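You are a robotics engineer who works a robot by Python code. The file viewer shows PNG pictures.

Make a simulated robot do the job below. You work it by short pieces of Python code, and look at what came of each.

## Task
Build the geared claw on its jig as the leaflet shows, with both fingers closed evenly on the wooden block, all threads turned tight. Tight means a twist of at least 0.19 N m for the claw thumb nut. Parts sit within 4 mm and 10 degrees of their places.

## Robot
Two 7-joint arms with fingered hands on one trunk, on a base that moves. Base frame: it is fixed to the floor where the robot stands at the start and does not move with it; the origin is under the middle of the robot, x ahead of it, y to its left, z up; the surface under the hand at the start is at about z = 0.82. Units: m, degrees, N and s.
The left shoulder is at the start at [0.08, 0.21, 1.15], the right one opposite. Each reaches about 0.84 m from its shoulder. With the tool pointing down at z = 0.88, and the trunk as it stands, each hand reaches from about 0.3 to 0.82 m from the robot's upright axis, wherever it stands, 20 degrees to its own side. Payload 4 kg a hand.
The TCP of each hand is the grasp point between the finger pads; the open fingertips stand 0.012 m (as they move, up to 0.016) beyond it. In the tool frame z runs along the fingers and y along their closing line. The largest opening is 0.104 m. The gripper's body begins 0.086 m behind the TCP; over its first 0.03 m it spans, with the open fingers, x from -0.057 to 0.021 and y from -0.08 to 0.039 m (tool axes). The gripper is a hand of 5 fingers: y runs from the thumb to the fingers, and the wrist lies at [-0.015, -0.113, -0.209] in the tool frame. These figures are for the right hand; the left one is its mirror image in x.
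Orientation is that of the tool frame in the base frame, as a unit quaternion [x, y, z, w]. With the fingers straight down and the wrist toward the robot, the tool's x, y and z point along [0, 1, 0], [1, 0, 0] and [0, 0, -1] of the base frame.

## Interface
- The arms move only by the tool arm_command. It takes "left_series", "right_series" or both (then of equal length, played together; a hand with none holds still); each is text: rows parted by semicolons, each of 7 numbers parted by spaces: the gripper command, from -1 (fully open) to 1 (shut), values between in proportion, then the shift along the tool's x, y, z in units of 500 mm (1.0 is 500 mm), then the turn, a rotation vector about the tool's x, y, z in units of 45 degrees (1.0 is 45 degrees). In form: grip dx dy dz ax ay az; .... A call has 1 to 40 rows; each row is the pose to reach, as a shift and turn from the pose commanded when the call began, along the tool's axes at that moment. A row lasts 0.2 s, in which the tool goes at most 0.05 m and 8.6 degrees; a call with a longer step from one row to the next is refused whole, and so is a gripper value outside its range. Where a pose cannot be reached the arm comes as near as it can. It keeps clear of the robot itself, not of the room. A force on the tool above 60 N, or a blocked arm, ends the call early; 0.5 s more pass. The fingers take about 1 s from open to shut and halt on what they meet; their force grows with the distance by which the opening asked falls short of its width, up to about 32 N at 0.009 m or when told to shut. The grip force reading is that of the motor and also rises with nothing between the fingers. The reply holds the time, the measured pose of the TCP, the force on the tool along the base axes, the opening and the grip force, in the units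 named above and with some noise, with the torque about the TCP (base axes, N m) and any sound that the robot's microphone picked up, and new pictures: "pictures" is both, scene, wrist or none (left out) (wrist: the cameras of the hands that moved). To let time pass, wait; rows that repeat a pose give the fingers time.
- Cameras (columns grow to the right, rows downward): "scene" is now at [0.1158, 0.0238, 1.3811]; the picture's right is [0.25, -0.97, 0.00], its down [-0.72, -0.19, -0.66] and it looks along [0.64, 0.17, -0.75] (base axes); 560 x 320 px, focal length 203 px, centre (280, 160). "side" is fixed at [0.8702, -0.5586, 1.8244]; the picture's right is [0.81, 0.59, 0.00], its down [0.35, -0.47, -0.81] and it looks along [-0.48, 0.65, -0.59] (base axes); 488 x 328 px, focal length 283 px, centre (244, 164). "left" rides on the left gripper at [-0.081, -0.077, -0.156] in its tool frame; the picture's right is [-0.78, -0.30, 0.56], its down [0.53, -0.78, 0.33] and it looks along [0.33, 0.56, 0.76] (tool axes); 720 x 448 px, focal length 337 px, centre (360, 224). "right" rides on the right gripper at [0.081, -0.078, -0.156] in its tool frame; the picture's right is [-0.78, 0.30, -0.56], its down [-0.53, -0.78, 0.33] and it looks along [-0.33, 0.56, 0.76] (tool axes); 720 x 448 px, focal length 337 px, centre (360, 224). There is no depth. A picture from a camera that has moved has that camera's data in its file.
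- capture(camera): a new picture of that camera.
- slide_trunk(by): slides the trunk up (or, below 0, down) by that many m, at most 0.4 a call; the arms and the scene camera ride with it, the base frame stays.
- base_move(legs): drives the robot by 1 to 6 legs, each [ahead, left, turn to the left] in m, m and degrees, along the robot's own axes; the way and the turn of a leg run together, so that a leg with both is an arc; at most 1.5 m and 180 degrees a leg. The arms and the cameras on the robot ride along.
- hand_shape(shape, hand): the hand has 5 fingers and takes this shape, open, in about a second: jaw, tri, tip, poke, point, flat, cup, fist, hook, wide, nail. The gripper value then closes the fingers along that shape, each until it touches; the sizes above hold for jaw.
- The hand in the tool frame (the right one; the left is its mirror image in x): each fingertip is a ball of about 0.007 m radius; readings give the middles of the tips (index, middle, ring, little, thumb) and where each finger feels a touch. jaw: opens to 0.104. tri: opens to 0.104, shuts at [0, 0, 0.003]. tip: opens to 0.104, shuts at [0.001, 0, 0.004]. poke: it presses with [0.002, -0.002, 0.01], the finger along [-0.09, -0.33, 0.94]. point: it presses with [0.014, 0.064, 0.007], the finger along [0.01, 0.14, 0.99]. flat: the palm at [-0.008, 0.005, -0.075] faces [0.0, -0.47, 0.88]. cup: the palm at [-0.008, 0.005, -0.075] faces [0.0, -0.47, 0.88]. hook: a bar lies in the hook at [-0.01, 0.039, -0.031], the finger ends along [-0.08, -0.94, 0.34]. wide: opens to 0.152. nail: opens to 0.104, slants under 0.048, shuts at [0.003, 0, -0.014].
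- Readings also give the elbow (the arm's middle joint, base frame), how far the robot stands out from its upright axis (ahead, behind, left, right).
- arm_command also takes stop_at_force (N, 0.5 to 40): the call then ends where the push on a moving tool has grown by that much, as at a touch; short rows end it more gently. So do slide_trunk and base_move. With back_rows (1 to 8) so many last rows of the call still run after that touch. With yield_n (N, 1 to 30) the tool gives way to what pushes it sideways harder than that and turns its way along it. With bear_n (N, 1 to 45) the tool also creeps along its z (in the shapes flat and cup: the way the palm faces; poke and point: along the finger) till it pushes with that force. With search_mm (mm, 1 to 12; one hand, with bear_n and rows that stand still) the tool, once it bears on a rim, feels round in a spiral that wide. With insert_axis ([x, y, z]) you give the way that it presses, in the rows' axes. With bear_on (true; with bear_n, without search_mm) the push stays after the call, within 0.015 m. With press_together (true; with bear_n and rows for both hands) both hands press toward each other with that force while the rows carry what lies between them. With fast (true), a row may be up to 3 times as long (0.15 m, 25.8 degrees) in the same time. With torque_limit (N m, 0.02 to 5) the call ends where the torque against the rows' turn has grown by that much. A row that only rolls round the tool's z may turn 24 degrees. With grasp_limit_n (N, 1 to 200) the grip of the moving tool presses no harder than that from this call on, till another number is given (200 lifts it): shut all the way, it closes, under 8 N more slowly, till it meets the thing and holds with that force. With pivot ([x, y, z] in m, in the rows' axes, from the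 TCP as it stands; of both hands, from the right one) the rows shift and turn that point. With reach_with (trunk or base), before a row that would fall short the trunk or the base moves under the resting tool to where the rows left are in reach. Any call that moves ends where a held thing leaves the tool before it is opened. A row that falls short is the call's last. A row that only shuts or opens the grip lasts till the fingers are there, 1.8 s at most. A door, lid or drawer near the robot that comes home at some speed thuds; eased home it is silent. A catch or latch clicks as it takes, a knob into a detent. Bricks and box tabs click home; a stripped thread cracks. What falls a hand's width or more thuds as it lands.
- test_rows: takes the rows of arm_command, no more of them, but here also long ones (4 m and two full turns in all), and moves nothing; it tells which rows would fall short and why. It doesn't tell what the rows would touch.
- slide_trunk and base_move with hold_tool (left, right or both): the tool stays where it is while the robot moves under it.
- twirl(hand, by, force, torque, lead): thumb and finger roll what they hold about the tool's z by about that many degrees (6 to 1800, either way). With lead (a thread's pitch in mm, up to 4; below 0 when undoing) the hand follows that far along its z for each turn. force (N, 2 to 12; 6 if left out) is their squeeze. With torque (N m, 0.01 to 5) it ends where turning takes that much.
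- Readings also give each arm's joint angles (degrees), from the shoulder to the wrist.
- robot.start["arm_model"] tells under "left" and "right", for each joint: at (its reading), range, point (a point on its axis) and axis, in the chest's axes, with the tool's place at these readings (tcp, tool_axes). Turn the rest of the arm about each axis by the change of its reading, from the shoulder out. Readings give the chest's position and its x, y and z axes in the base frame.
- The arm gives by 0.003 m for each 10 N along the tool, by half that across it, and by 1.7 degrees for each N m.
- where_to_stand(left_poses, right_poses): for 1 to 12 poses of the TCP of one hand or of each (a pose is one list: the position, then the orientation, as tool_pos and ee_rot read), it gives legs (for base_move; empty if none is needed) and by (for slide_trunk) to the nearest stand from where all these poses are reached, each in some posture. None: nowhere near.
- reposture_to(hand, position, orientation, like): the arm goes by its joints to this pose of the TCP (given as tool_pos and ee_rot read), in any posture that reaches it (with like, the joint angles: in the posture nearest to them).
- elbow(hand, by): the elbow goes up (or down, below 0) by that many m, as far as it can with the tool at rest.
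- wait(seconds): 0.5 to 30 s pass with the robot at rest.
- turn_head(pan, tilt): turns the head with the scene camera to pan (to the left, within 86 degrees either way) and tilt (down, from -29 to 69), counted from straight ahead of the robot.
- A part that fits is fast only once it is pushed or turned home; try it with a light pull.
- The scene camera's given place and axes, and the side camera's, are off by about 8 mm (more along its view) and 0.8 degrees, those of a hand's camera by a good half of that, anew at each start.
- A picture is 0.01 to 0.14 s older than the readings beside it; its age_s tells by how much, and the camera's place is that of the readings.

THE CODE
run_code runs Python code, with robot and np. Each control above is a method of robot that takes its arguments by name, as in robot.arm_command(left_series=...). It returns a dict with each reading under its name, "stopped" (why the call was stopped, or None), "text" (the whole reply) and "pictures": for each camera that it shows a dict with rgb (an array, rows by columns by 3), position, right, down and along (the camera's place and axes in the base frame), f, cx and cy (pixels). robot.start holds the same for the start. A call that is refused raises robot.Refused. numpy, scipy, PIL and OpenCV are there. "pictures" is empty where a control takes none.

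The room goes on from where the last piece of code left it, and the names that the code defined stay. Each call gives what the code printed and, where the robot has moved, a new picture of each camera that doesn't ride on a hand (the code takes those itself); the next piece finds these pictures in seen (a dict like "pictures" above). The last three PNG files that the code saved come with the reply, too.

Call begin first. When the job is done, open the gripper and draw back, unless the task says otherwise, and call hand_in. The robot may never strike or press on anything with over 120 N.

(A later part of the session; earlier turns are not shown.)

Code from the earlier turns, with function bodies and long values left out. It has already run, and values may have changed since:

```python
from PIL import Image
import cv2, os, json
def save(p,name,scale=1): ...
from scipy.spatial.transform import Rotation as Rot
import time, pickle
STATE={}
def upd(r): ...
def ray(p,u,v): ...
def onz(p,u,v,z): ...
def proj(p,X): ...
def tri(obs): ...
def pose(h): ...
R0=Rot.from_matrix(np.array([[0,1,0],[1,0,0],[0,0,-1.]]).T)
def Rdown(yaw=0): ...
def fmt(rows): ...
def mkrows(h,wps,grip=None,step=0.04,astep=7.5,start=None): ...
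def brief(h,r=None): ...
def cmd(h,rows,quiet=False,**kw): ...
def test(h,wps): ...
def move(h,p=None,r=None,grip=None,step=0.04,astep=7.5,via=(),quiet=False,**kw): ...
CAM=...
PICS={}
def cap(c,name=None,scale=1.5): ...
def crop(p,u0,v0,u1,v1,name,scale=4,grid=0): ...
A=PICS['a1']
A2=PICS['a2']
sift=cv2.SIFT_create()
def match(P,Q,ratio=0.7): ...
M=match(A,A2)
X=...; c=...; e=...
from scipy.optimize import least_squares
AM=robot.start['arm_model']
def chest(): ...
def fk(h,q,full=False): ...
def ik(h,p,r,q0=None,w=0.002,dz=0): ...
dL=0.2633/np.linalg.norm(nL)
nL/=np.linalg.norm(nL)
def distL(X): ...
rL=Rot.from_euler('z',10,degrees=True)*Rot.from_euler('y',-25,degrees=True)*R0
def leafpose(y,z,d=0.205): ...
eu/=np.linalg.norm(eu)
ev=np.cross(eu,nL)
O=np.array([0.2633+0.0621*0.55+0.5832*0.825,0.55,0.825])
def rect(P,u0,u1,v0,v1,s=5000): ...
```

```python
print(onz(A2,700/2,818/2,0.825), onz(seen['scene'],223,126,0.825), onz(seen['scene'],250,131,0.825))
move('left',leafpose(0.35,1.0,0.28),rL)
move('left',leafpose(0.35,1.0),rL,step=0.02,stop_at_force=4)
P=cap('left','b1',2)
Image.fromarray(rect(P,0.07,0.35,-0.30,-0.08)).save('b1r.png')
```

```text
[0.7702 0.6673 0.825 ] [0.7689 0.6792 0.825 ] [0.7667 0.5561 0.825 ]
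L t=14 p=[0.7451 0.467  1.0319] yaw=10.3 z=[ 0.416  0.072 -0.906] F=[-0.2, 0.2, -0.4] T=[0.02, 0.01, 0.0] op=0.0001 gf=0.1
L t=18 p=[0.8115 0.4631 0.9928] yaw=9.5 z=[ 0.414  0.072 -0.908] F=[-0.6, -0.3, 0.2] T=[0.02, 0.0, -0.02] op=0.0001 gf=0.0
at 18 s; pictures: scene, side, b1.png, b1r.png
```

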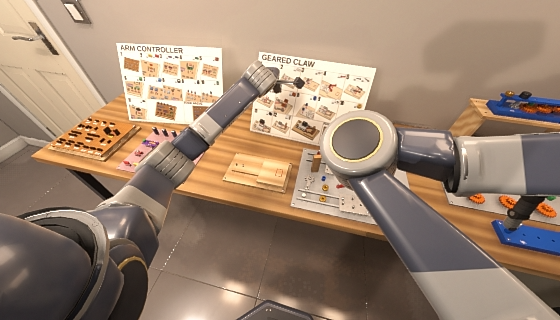

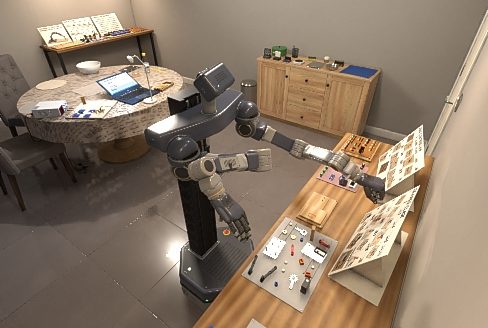

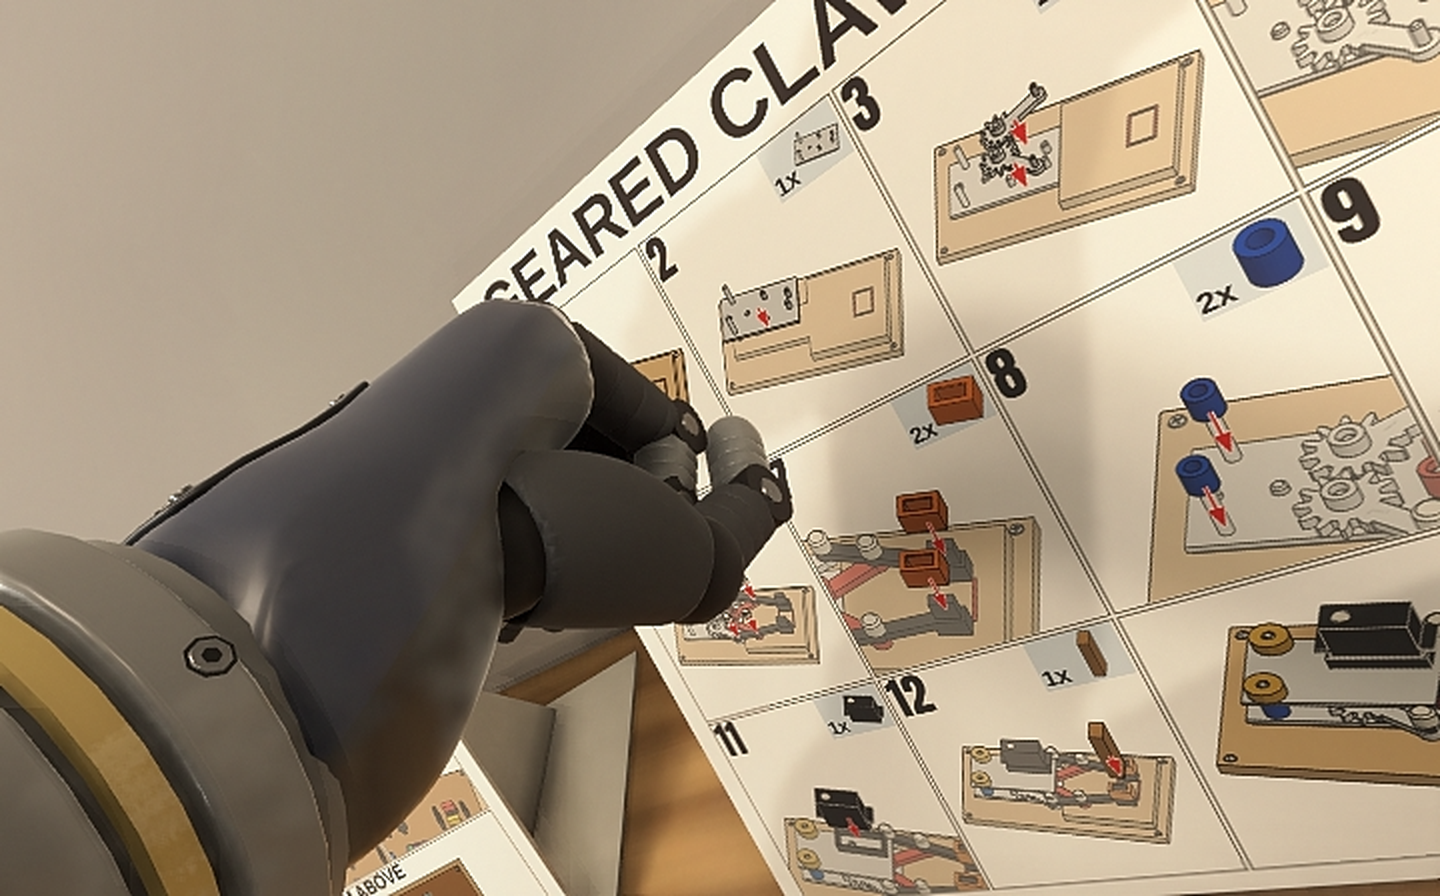

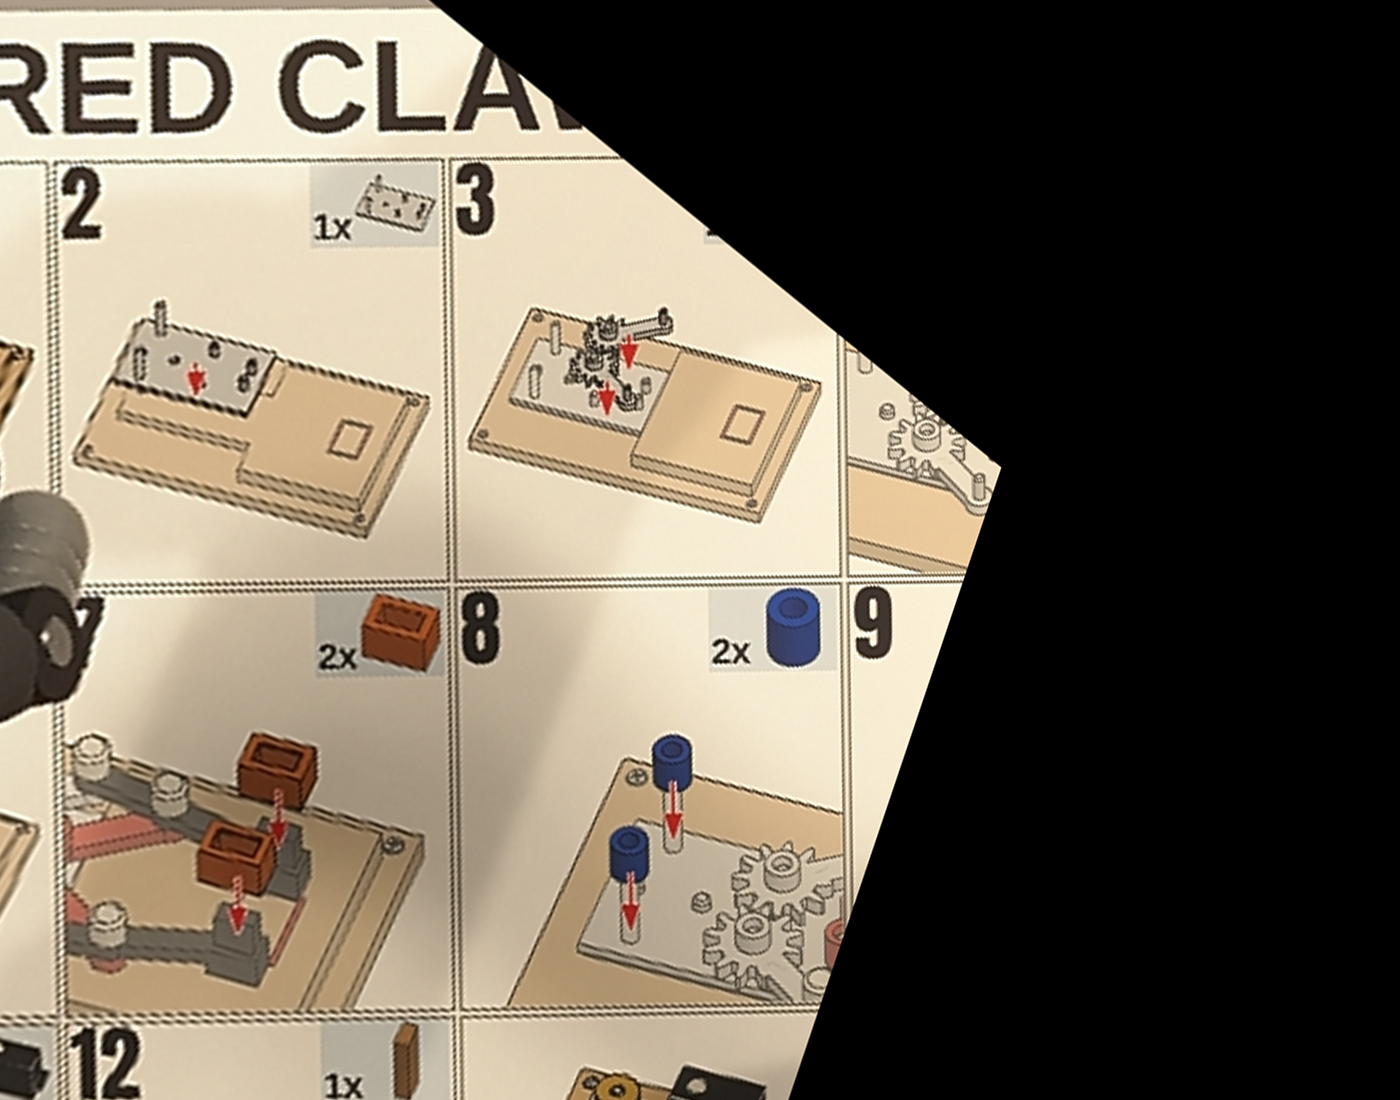

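```python
def leafuv(u,v,d=0.2):
    return O+u*eu+v*ev+nL*d-rL.apply(CAM['left'][0])
def panel(col,row,name,w=1,du=0.0,dv=0.0,s=9000):
    uc=0.003+0.0787*(col+0.5*w);vc=-0.268+0.086*(row+0.5)
    move('left',leafuv(uc-0.02+du,min(vc+dv,-0.105)),rL,step=0.03,quiet=True)
    P=cap('left',name,0)
    return rect(P,uc-0.045*w,uc+0.045*w,vc-0.047,vc+0.047,s)
ims=[panel(2,0,'p3'),panel(3,0,'p4'),panel(4,0,'p5'),panel(4,1,'p10'),panel(3,1,'p9'),panel(2,1,'p8')]
Image.fromarray(np.hstack([i[:840,:810] for i in ims[0:2]])).save('q1.png')
Image.fromarray(np.hstack([i[:840,:810] for i in ims[2:4]])).save('q2.png')
Image.fromarray(np.hstack([i[:840,:810] for i in ims[4:6]])).save('q3.png')
brief('left')
```

```text
L t=25 p=[0.7797 0.4789 0.9376] yaw=10.0 z=[ 0.416  0.08  -0.906] F=[-0.6, 0.8, 0.4] T=[-0.02, 0.01, 0.0] op=0.0001 gf=0.0
at 25 s; pictures: scene, side, q1.png, q2.png, q3.png
```

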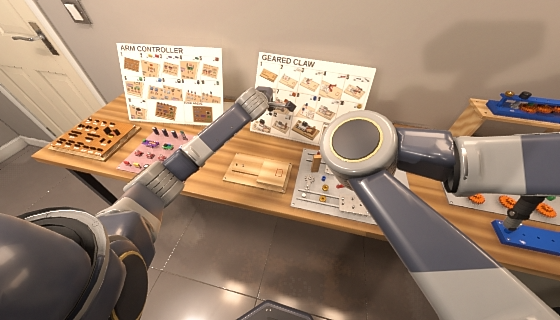

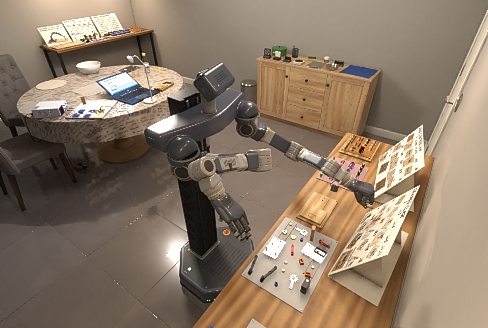

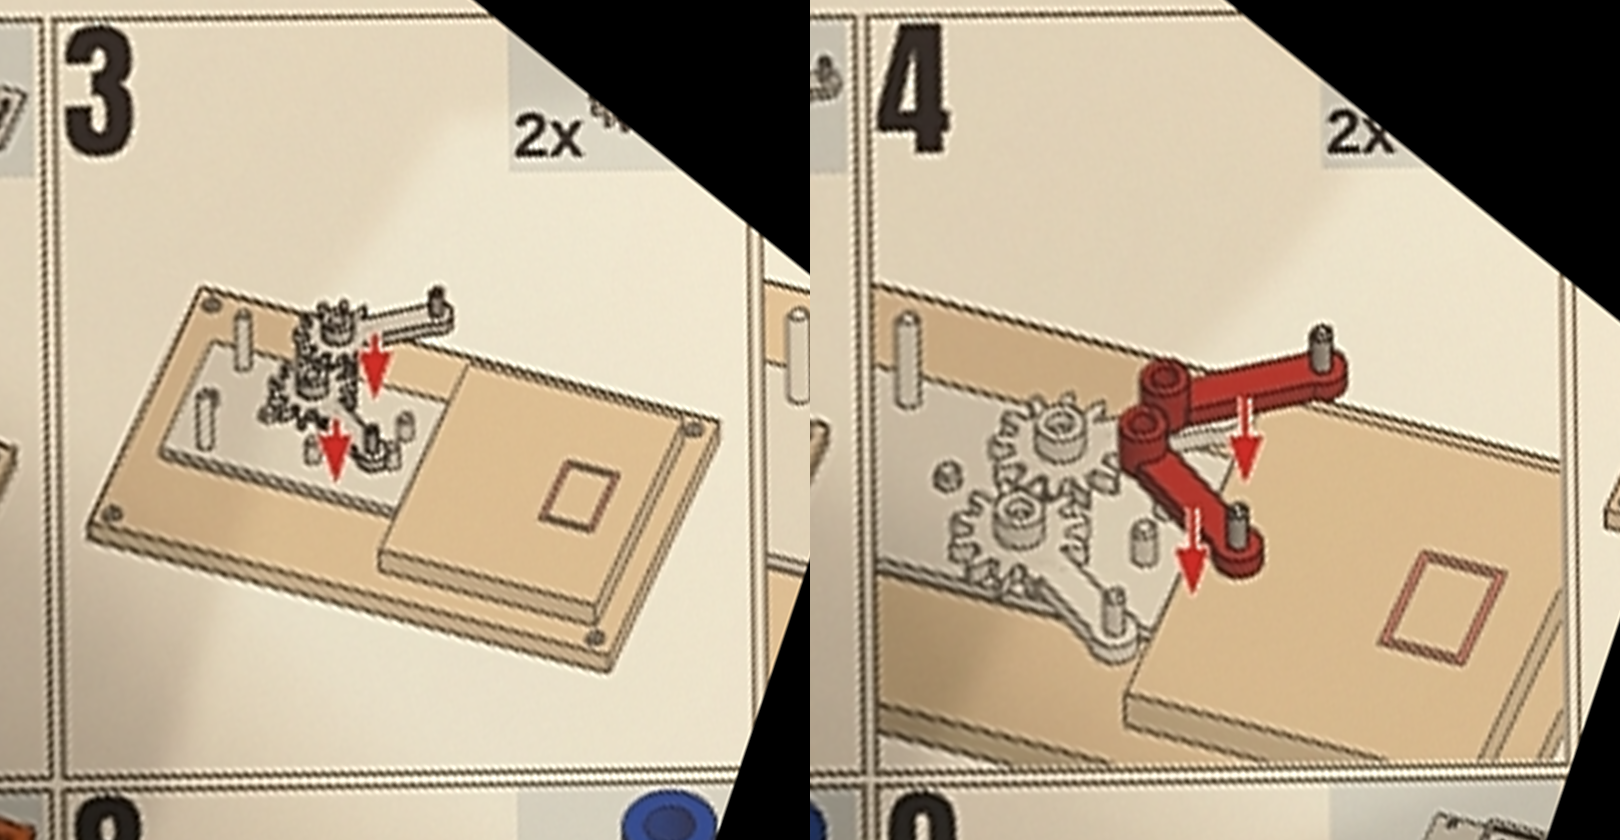

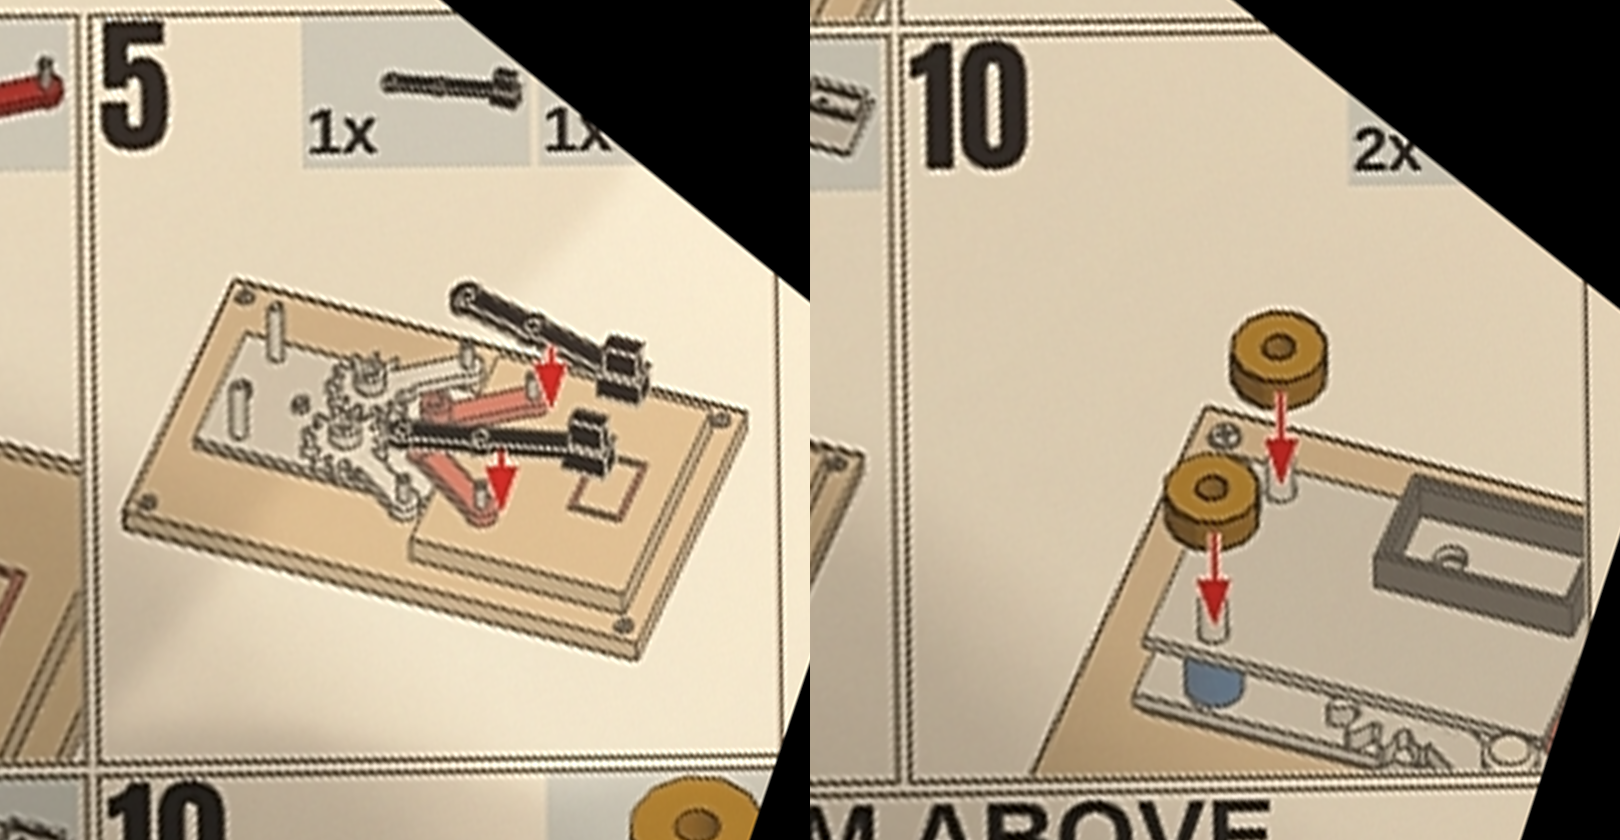

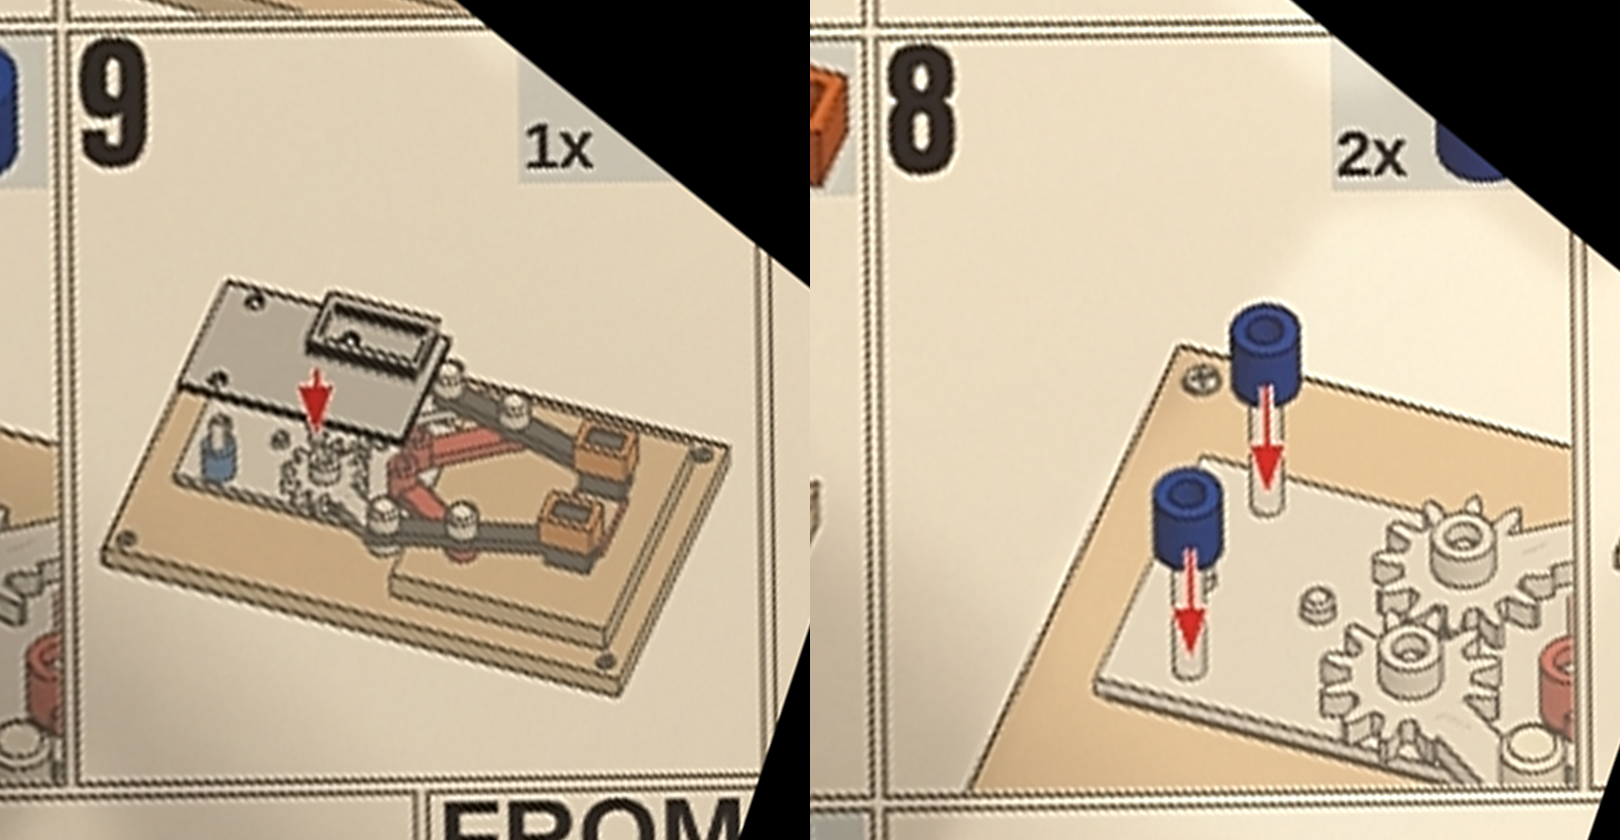

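```python
move('left',leafuv(0.33,-0.105),rL,step=0.03); P=cap('left','pa',0); ia=rect(P,0.275,0.405,-0.1,-0.005,9000)
move('left',leafuv(0.21,-0.105),rL,step=0.03); P=cap('left','pf',0); i_f=rect(P,0.155,0.285,-0.1,-0.005,9000)
move('left',leafuv(0.10,-0.105),rL,step=0.03); P=cap('left','p12',0); i12=rect(P,0.075,0.165,-0.1,-0.005,8000); 
move('left',leafuv(0.105,-0.15),rL,step=0.03); P=cap('left','p7',0); i7=rect(P,0.075,0.165,-0.187,-0.092,8000); 
move('left',leafuv(0.07,-0.15,0.21),rL,step=0.03); P=cap('left','p6',0); i6=rect(P,0.0,0.09,-0.187,-0.092,8000); 
move('left',leafuv(0.07,-0.11,0.21),rL,step=0.03); P=cap('left','p11',0); i11=rect(P,0.0,0.09,-0.1,-0.005,8000); 
Image.fromarray(ia).save('q1.png');Image.fromarray(i_f).save('q2.png')
Image.fromarray(np.vstack([np.hstack([i6[:750,:715],i7[:750,:715]]),np.hstack([i11[:750,:715],i12[:750,:715]])])).save('q3.png')
```

```text
L t=26 p=[0.7615 0.3314 0.9058] yaw=10.2 z=[ 0.42   0.073 -0.904] F=[-0.4, 0.6, 0.1] T=[0.05, -0.01, 0.03] op=0.0001 gf=0.1
L t=28 p=[0.7644 0.4509 0.9114] yaw=9.8 z=[ 0.414  0.073 -0.907] F=[-0.1, 0.4, -0.2] T=[-0.04, -0.02, -0.02] op=0.0001 gf=0.0
L t=30 p=[0.7736 0.5619 0.9054] yaw=9.8 z=[ 0.413  0.071 -0.908] F=[0.0, 0.7, 0.2] T=[0.0, -0.03, -0.04] op=0.0001 gf=0.1
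L t=31 p=[0.794  0.5544 0.9467] yaw=10.3 z=[ 0.417  0.079 -0.906] F=[-1.1, 0.3, 0.2] T=[-0.02, 0.03, -0.02] op=0.0001 gf=0.0
L t=32 p=[0.7888 0.5893 0.9481] yaw=9.8 z=[ 0.418  0.072 -0.906] F=[-0.7, -0.4, -0.2] T=[-0.02, 0.02, 0.01] op=0.0001 gf=0.0
L t=32 p=[0.7679 0.5913 0.9202] yaw=9.9 z=[ 0.421  0.07  -0.905] F=[-0.1, 0.3, -0.5] T=[0.01, 0.01, 0.01] op=0.0001 gf=0.1
at 32 s; pictures: scene, side, q1.png, q2.png, q3.png
```

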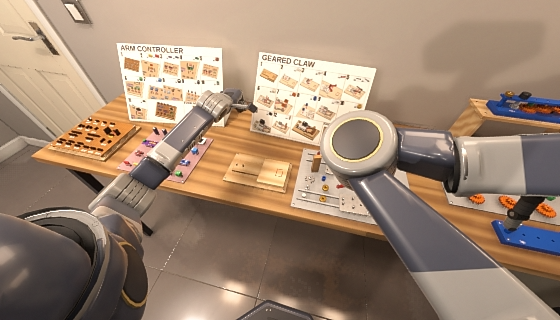

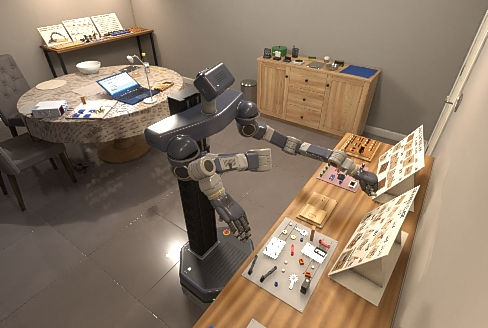

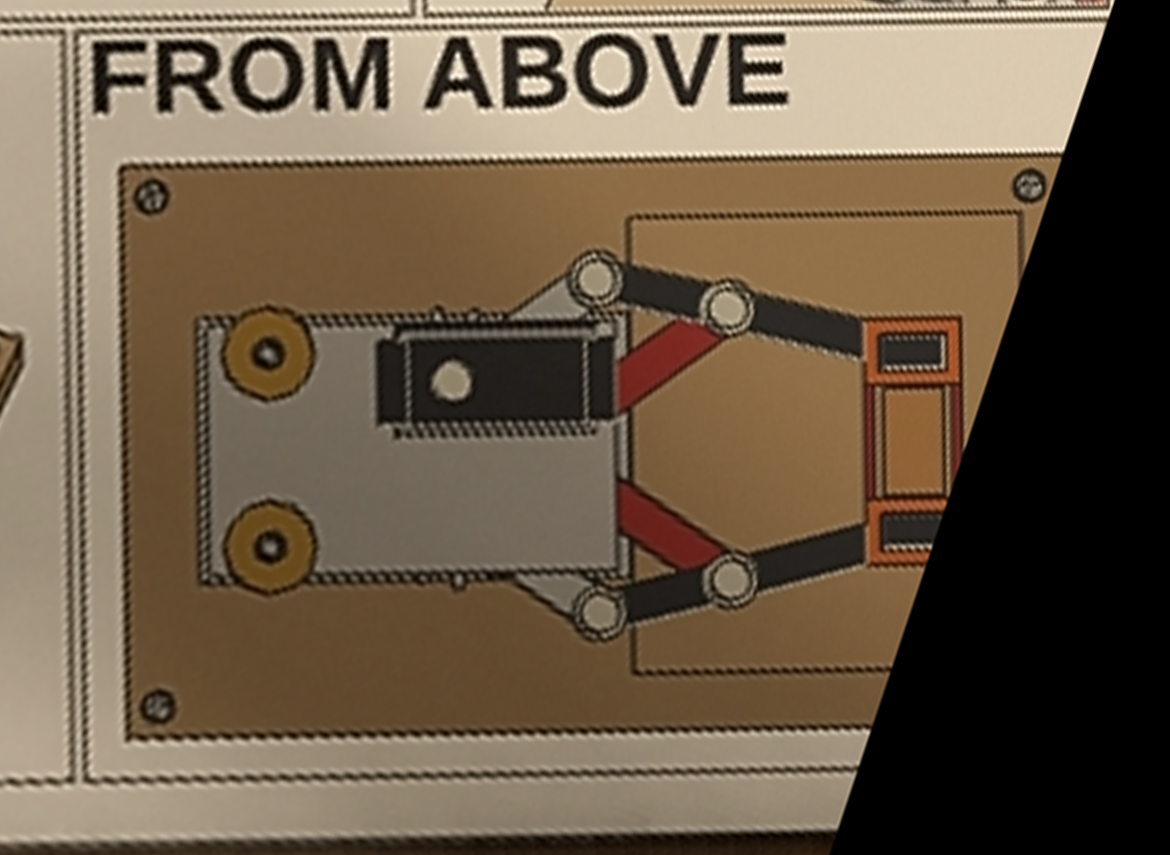

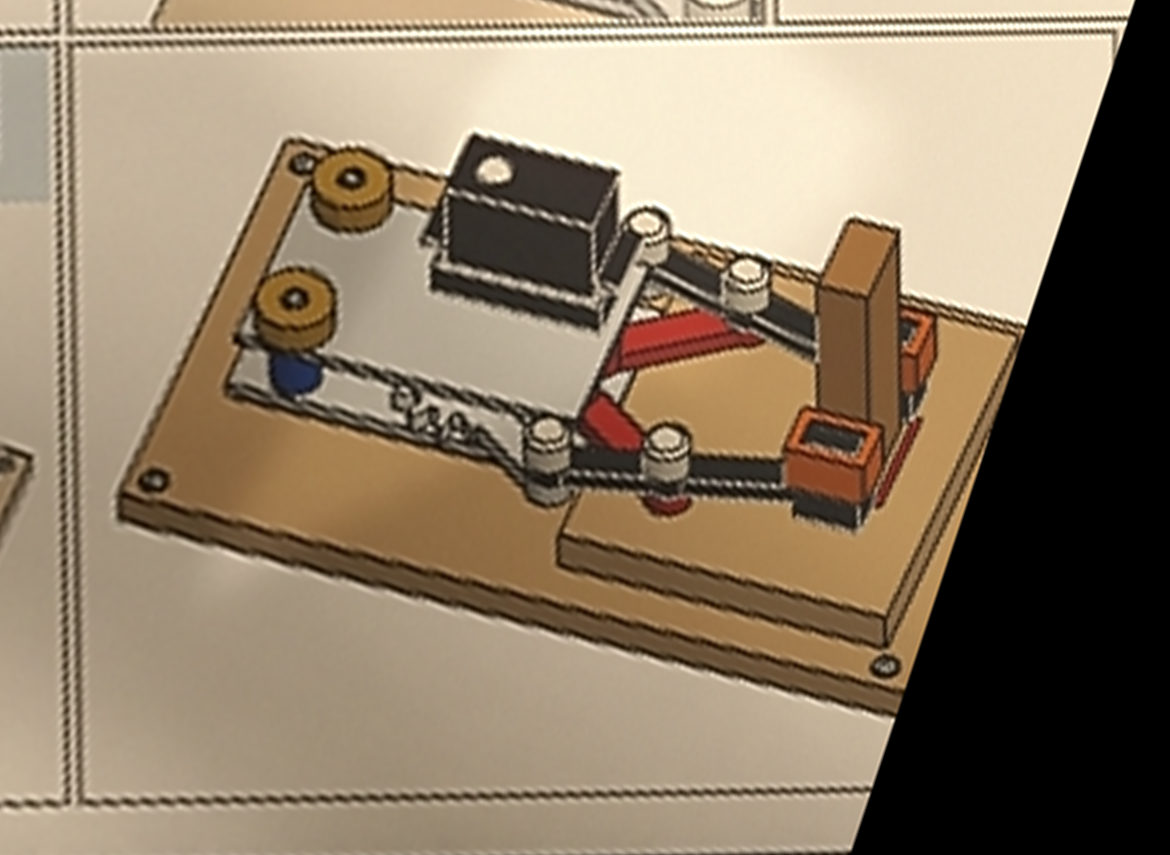

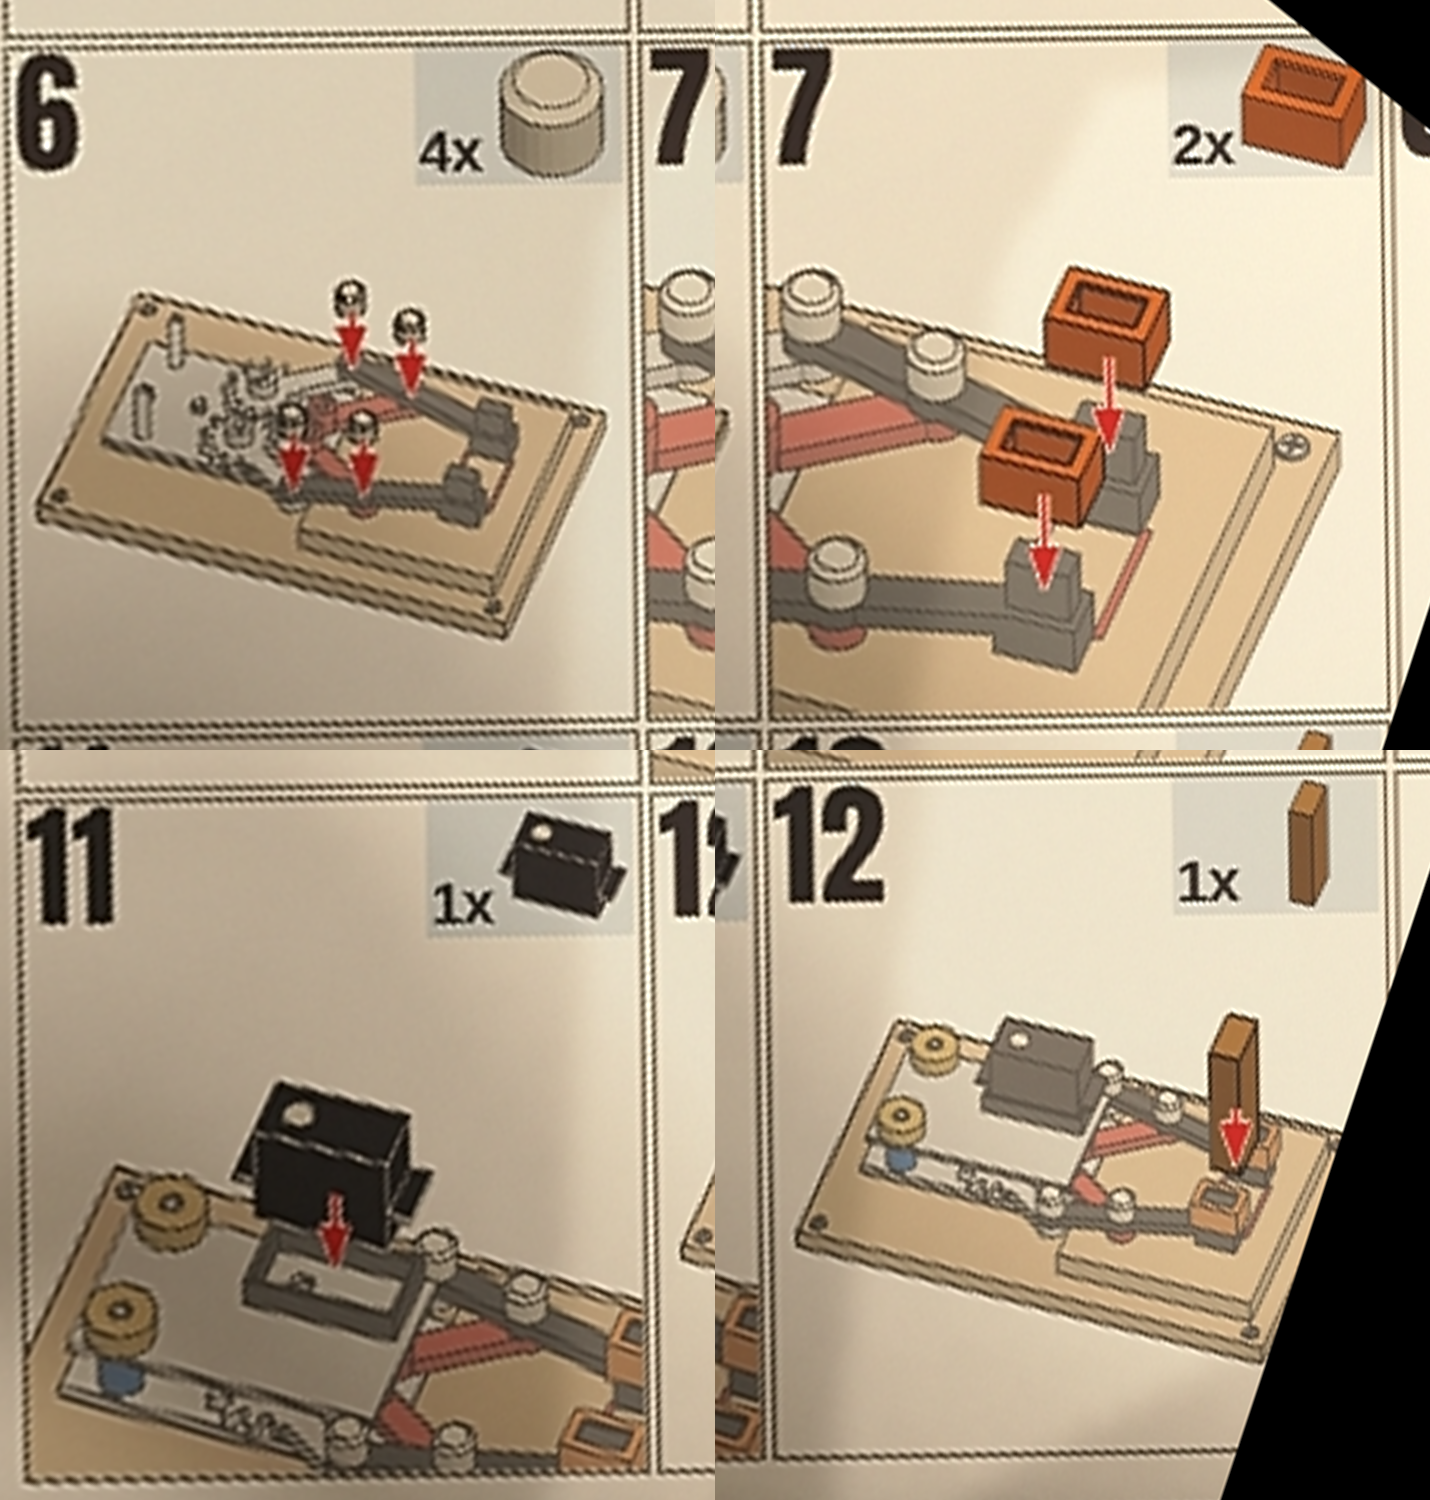

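```python
move('left',leafuv(0.07,-0.225,0.21),rL,step=0.03); P=cap('left','p1',0); i1=rect(P,0.0,0.165,-0.273,-0.18,8000)
move('left',leafuv(0.25,-0.27,0.2),rL,step=0.03); P=cap('left','p3b',0); i3=rect(P,0.19,0.325,-0.273,-0.24,10000)
move('left',leafuv(0.37,-0.27,0.2),rL,step=0.03); P=cap('left','p5b',0); i5=rect(P,0.27,0.405,-0.273,-0.24,10000)
move('left',leafuv(0.385,-0.125,0.21),rL,step=0.03); P=cap('left','pa2',0); ia=rect(P,0.275,0.405,-0.1,-0.005,9000)
Image.fromarray(i1).save('q1.png');Image.fromarray(np.vstack([i3[:,:1340],i5[:,:1340]])).save('q2.png');Image.fromarray(ia).save('q3.png')
move('left',(0.6,0.45,1.03),None)
```

```text
L t=34 p=[0.8251 0.5863 1.0142] yaw=10.3 z=[ 0.413  0.075 -0.908] F=[0.1, -0.1, -0.6] T=[-0.02, 0.03, -0.02] op=0.0001 gf=0.0
L t=36 p=[0.8449 0.4068 1.0501] yaw=10.0 z=[ 0.411  0.071 -0.909] F=[0.5, 0.0, -0.4] T=[0.01, 0.03, 0.0] op=0.0001 gf=0.0
L t=38 p=[0.8389 0.2835 1.0496] yaw=9.9 z=[ 0.421  0.074 -0.904] F=[0.0, 0.2, -0.5] T=[0.02, 0.0, -0.04] op=0.0001 gf=0.1
L t=39 p=[0.7575 0.2798 0.9266] yaw=10.0 z=[ 0.423  0.073 -0.903] F=[0.7, -0.4, 0.7] T=[0.0, 0.0, 0.03] op=0.0001 gf=0.0
L t=41 p=[0.5977 0.4484 1.032 ] yaw=9.8 z=[ 0.415  0.074 -0.907] F=[-0.7, 0.2, -0.2] T=[0.0, -0.02, 0.0] op=0.0001 gf=0.1
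at 41 s; pictures: scene, side, q1.png, q2.png, q3.png
```

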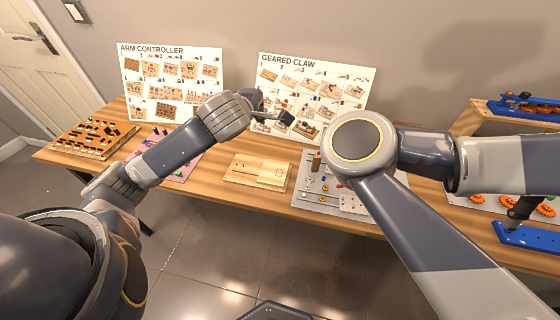

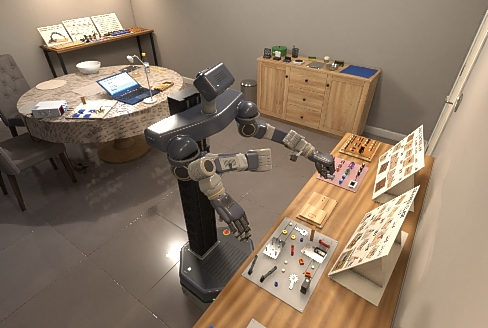

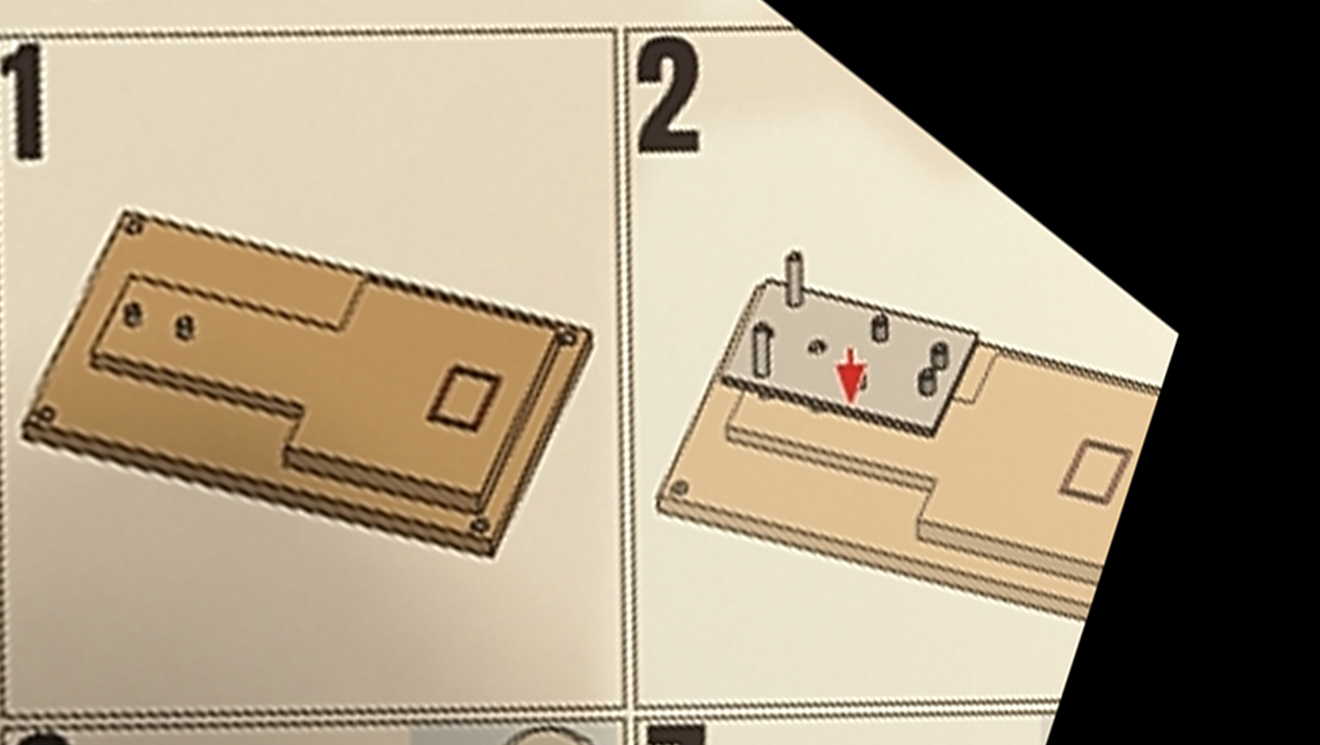

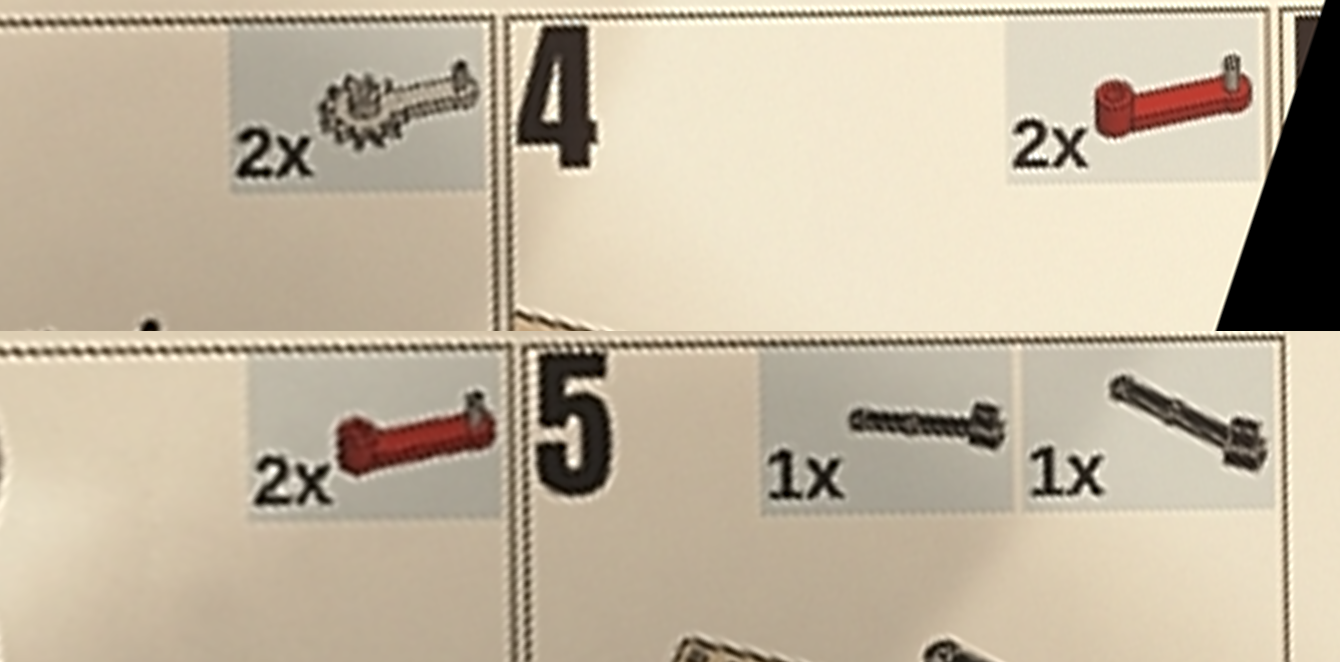

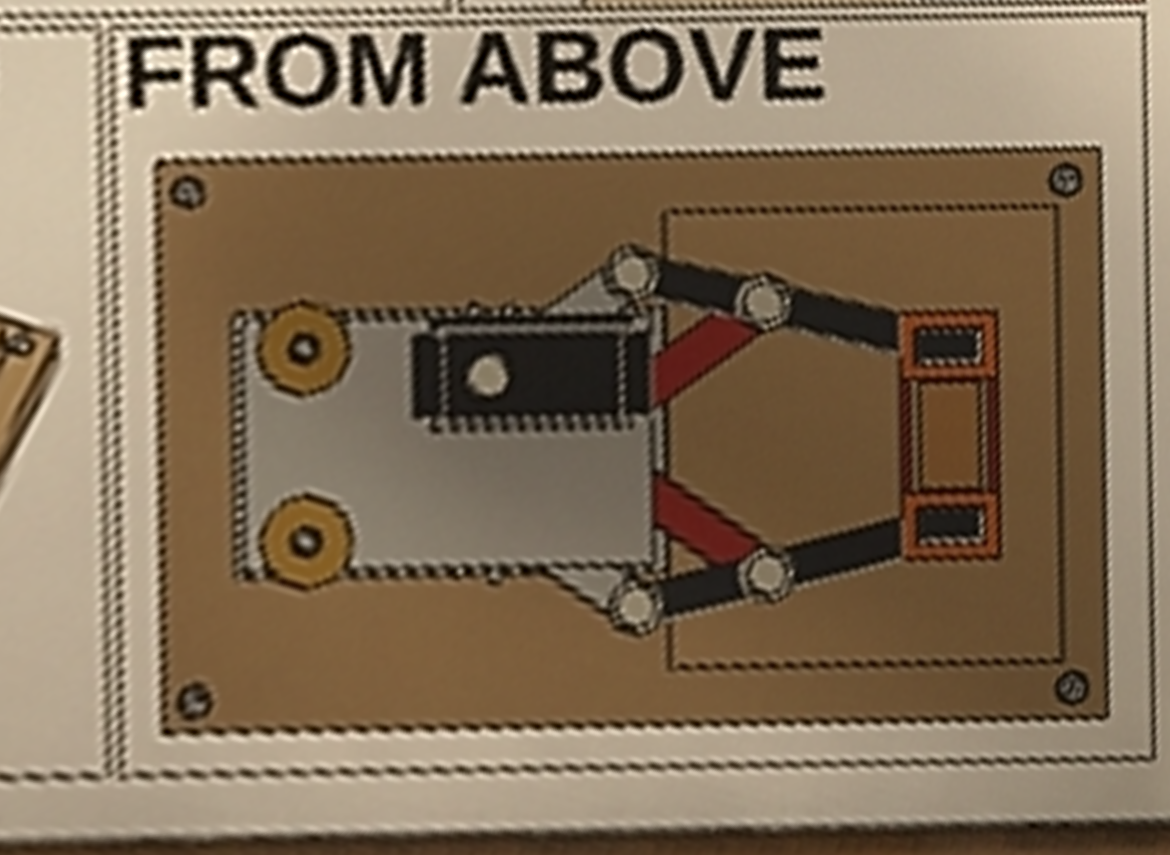

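```python
t0=time.time()
ps=[];qs=[];js=[]
for i in range(12):
    r=upd(robot.wait(seconds=0.5)); ps.append(r['left_tool_pos']);qs.append(r['left_ee_rot']);js.append(r['left_joint angles'])
print(time.time()-t0,STATE['clock'])
print(np.array(ps));print(np.std(ps,0),np.std(qs,0),np.std(js,0))
t0=time.time()
cs=[robot.capture(camera='left')['pictures']['left'] for i in range(6)]
print(time.time()-t0)
for c in cs: print(c['position'],c['along'],c['age_s'])
print(np.std([c['rgb'].astype(float) for c in cs],0).mean())
```

```text
7.782670021057129 47.5
[[0.5977 0.4484 1.032 ]
 [0.5977 0.4484 1.032 ]
 [0.5977 0.4484 1.032 ]
 [0.5977 0.4484 1.032 ]
 [0.5977 0.4484 1.032 ]
 [0.5977 0.4484 1.032 ]
 [0.5977 0.4484 1.032 ]
 [0.5977 0.4484 1.032 ]
 [0.5977 0.4484 1.032 ]
 [0.5977 0.4484 1.032 ]
 [0.5977 0.4484 1.032 ]
 [0.5977 0.4484 1.032 ]]
[0. 0. 0.] [0. 0. 0. 0.] [0.     0.     0.     0.0433 0.     0.     0.    ]
8.712729215621948
[0.4765 0.3443 1.1401] [ 0.754   0.4736 -0.4552] 0.032
[0.4765 0.3443 1.1401] [ 0.754   0.4736 -0.4552] 0.032
[0.4765 0.3443 1.1401] [ 0.754   0.4736 -0.4552] 0.032
[0.4765 0.3443 1.1401] [ 0.754   0.4736 -0.4552] 0.032
[0.4765 0.3443 1.1401] [ 0.754   0.4736 -0.4552] 0.032
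[0.4765 0.3443 1.1401] [ 0.754   0.4736 -0.4552] 0.032
3.2153141627113233
at 48 s; pictures: scene, side
```

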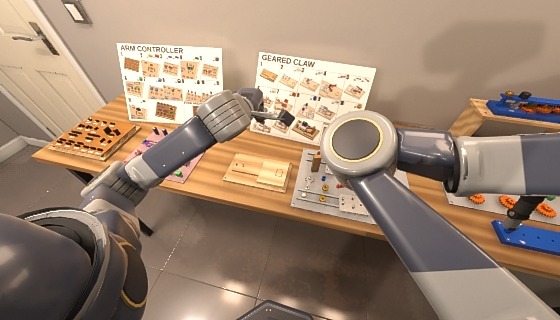

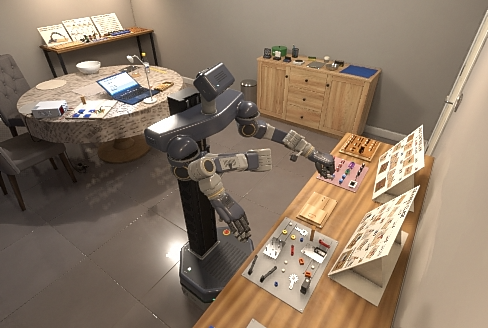

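```python
t0=time.time()
seeds={'right':[[-10,60,0,90,0,-70,0],[30,60,-60,90,60,-70,0],[-40,40,20,90,-40,-70,0]],'left':[[-10,60,0,90,0,-70,0],[40,60,-40,90,60,-70,0]]}
print(fk('right',[0,0,0,2,0,0,0],True)[2],fk('right',[0,0,0,2,0,0,0])[0])
for dz in (0.05,0.2):
    for x,y in((0.55,0.0),(0.7,0.1),(0.55,0.25),(0.58,0.47)):
        s=''
        for yaw in (-90,-60,-30,0,30,60,90,120,150):
            best=max((ik('right',(x,y,0.84),Rdown(yaw),q,dz=dz) for q in seeds['right'][:2]),key=lambda a:(a[1]<0.003 and a[2]<1)*(1+a[3]))
            s+=' %4d:%3s'%(yaw,'%d'%best[3] if best[1]<0.003 and best[2]<1 else '--')
        print(dz,x,y,s)
print(time.time()-t0)
```

```text
[array([0.129 , 0.0413, 1.2196]), array([0.129 , 0.0413, 1.1496]), array([0.1289, 0.0414, 1.0596]), array([0.1088, 0.0417, 0.8496]), array([0.1321, 0.0416, 0.7544]), array([0.1392, 0.0417, 0.5504]), array([0.1415, 0.0418, 0.4805])] [0.1121 0.0572 0.314 ]
0.05 0.55 0.0   -90: 34  -60: 32  -30: 39    0: 37   30: 39   60: 42   90: 34  120: 21  150: 10
0.05 0.7 0.1   -90:  0  -60: 39  -30: 44    0: 52   30: 56   60: 37   90: --  120: --  150: --
0.05 0.55 0.25   -90: 22  -60: 29  -30: 29    0: 35   30: 46   60: 53   90: 46  120: 32  150: 17
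0.05 0.58 0.47   -90: --  -60: --  -30:  0    0: 35   30: 46   60: 42   90: 19  120: --  150: --
0.2 0.55 0.0   -90: 37  -60: 47  -30: 60    0: 65   30: 56   60: 49   90: 37  120: 12  150: --
0.2 0.7 0.1   -90: --  -60:  0  -30: 31    0: 38   30: 29   60: --   90: --  120: --  150: --
0.2 0.55 0.25   -90:  1  -60: 37  -30: 44    0: 59   30: 68   60: 60   90: 43  120: 15  150: --
0.2 0.58 0.47   -90: --  -60: --  -30: --    0: --   30: 12   60:  0   90: --  120: --  150: --
67.42586255073547
at 48 s; pictures: none, as the robot has not moved
```

```python
upd(robot.slide_trunk(by=0.08)); brief('left');brief('right')
for q in seeds['right']:
    print(ik('right',(0.55,0.0,1.05),Rdown(20),q))
```

```text
L t=49 p=[0.5969 0.4485 1.112 ] yaw=9.9 z=[ 0.415  0.075 -0.907] F=[-0.8, 0.3, -0.2] T=[0.03, -0.02, -0.01] op=0.0001 gf=0.2
R t=49 p=[ 0.4521 -0.051   1.1555] yaw=-0.5 z=[-0.003  0.    -1.   ] F=[0.1, -0.1, 0.2] T=[0.01, -0.01, -0.02] op=0.1036 gf=0.2
(array([ 64.861 ,  75.3424, -71.0538, 104.9735,  70.3988, -75.8192,  14.6335]), np.float64(5.596100042289655e-06), np.float64(0.0009603656471604508), np.float64(39.18076241863348), array([ 0.2332, -0.2293,  1.1452]))
(array([ 65.1175,  76.0761, -71.7122, 104.9736,  70.9271, -75.0888,  14.8995]), np.float64(1.7576151931200354e-05), np.float64(0.0035097886324394535), np.float64(39.911151482004215), array([ 0.2324, -0.2308,  1.1491]))
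(array([-35.8853,  86.7994,  80.6293, 104.9963, -51.9552, -97.3445, -83.4306]), np.float64(2.128278473938701e-05), np.float64(0.003454626053457518), np.float64(17.655518223104863), array([0.3622, 0.2305, 1.2078]))
at 49 s; pictures: scene, side
```

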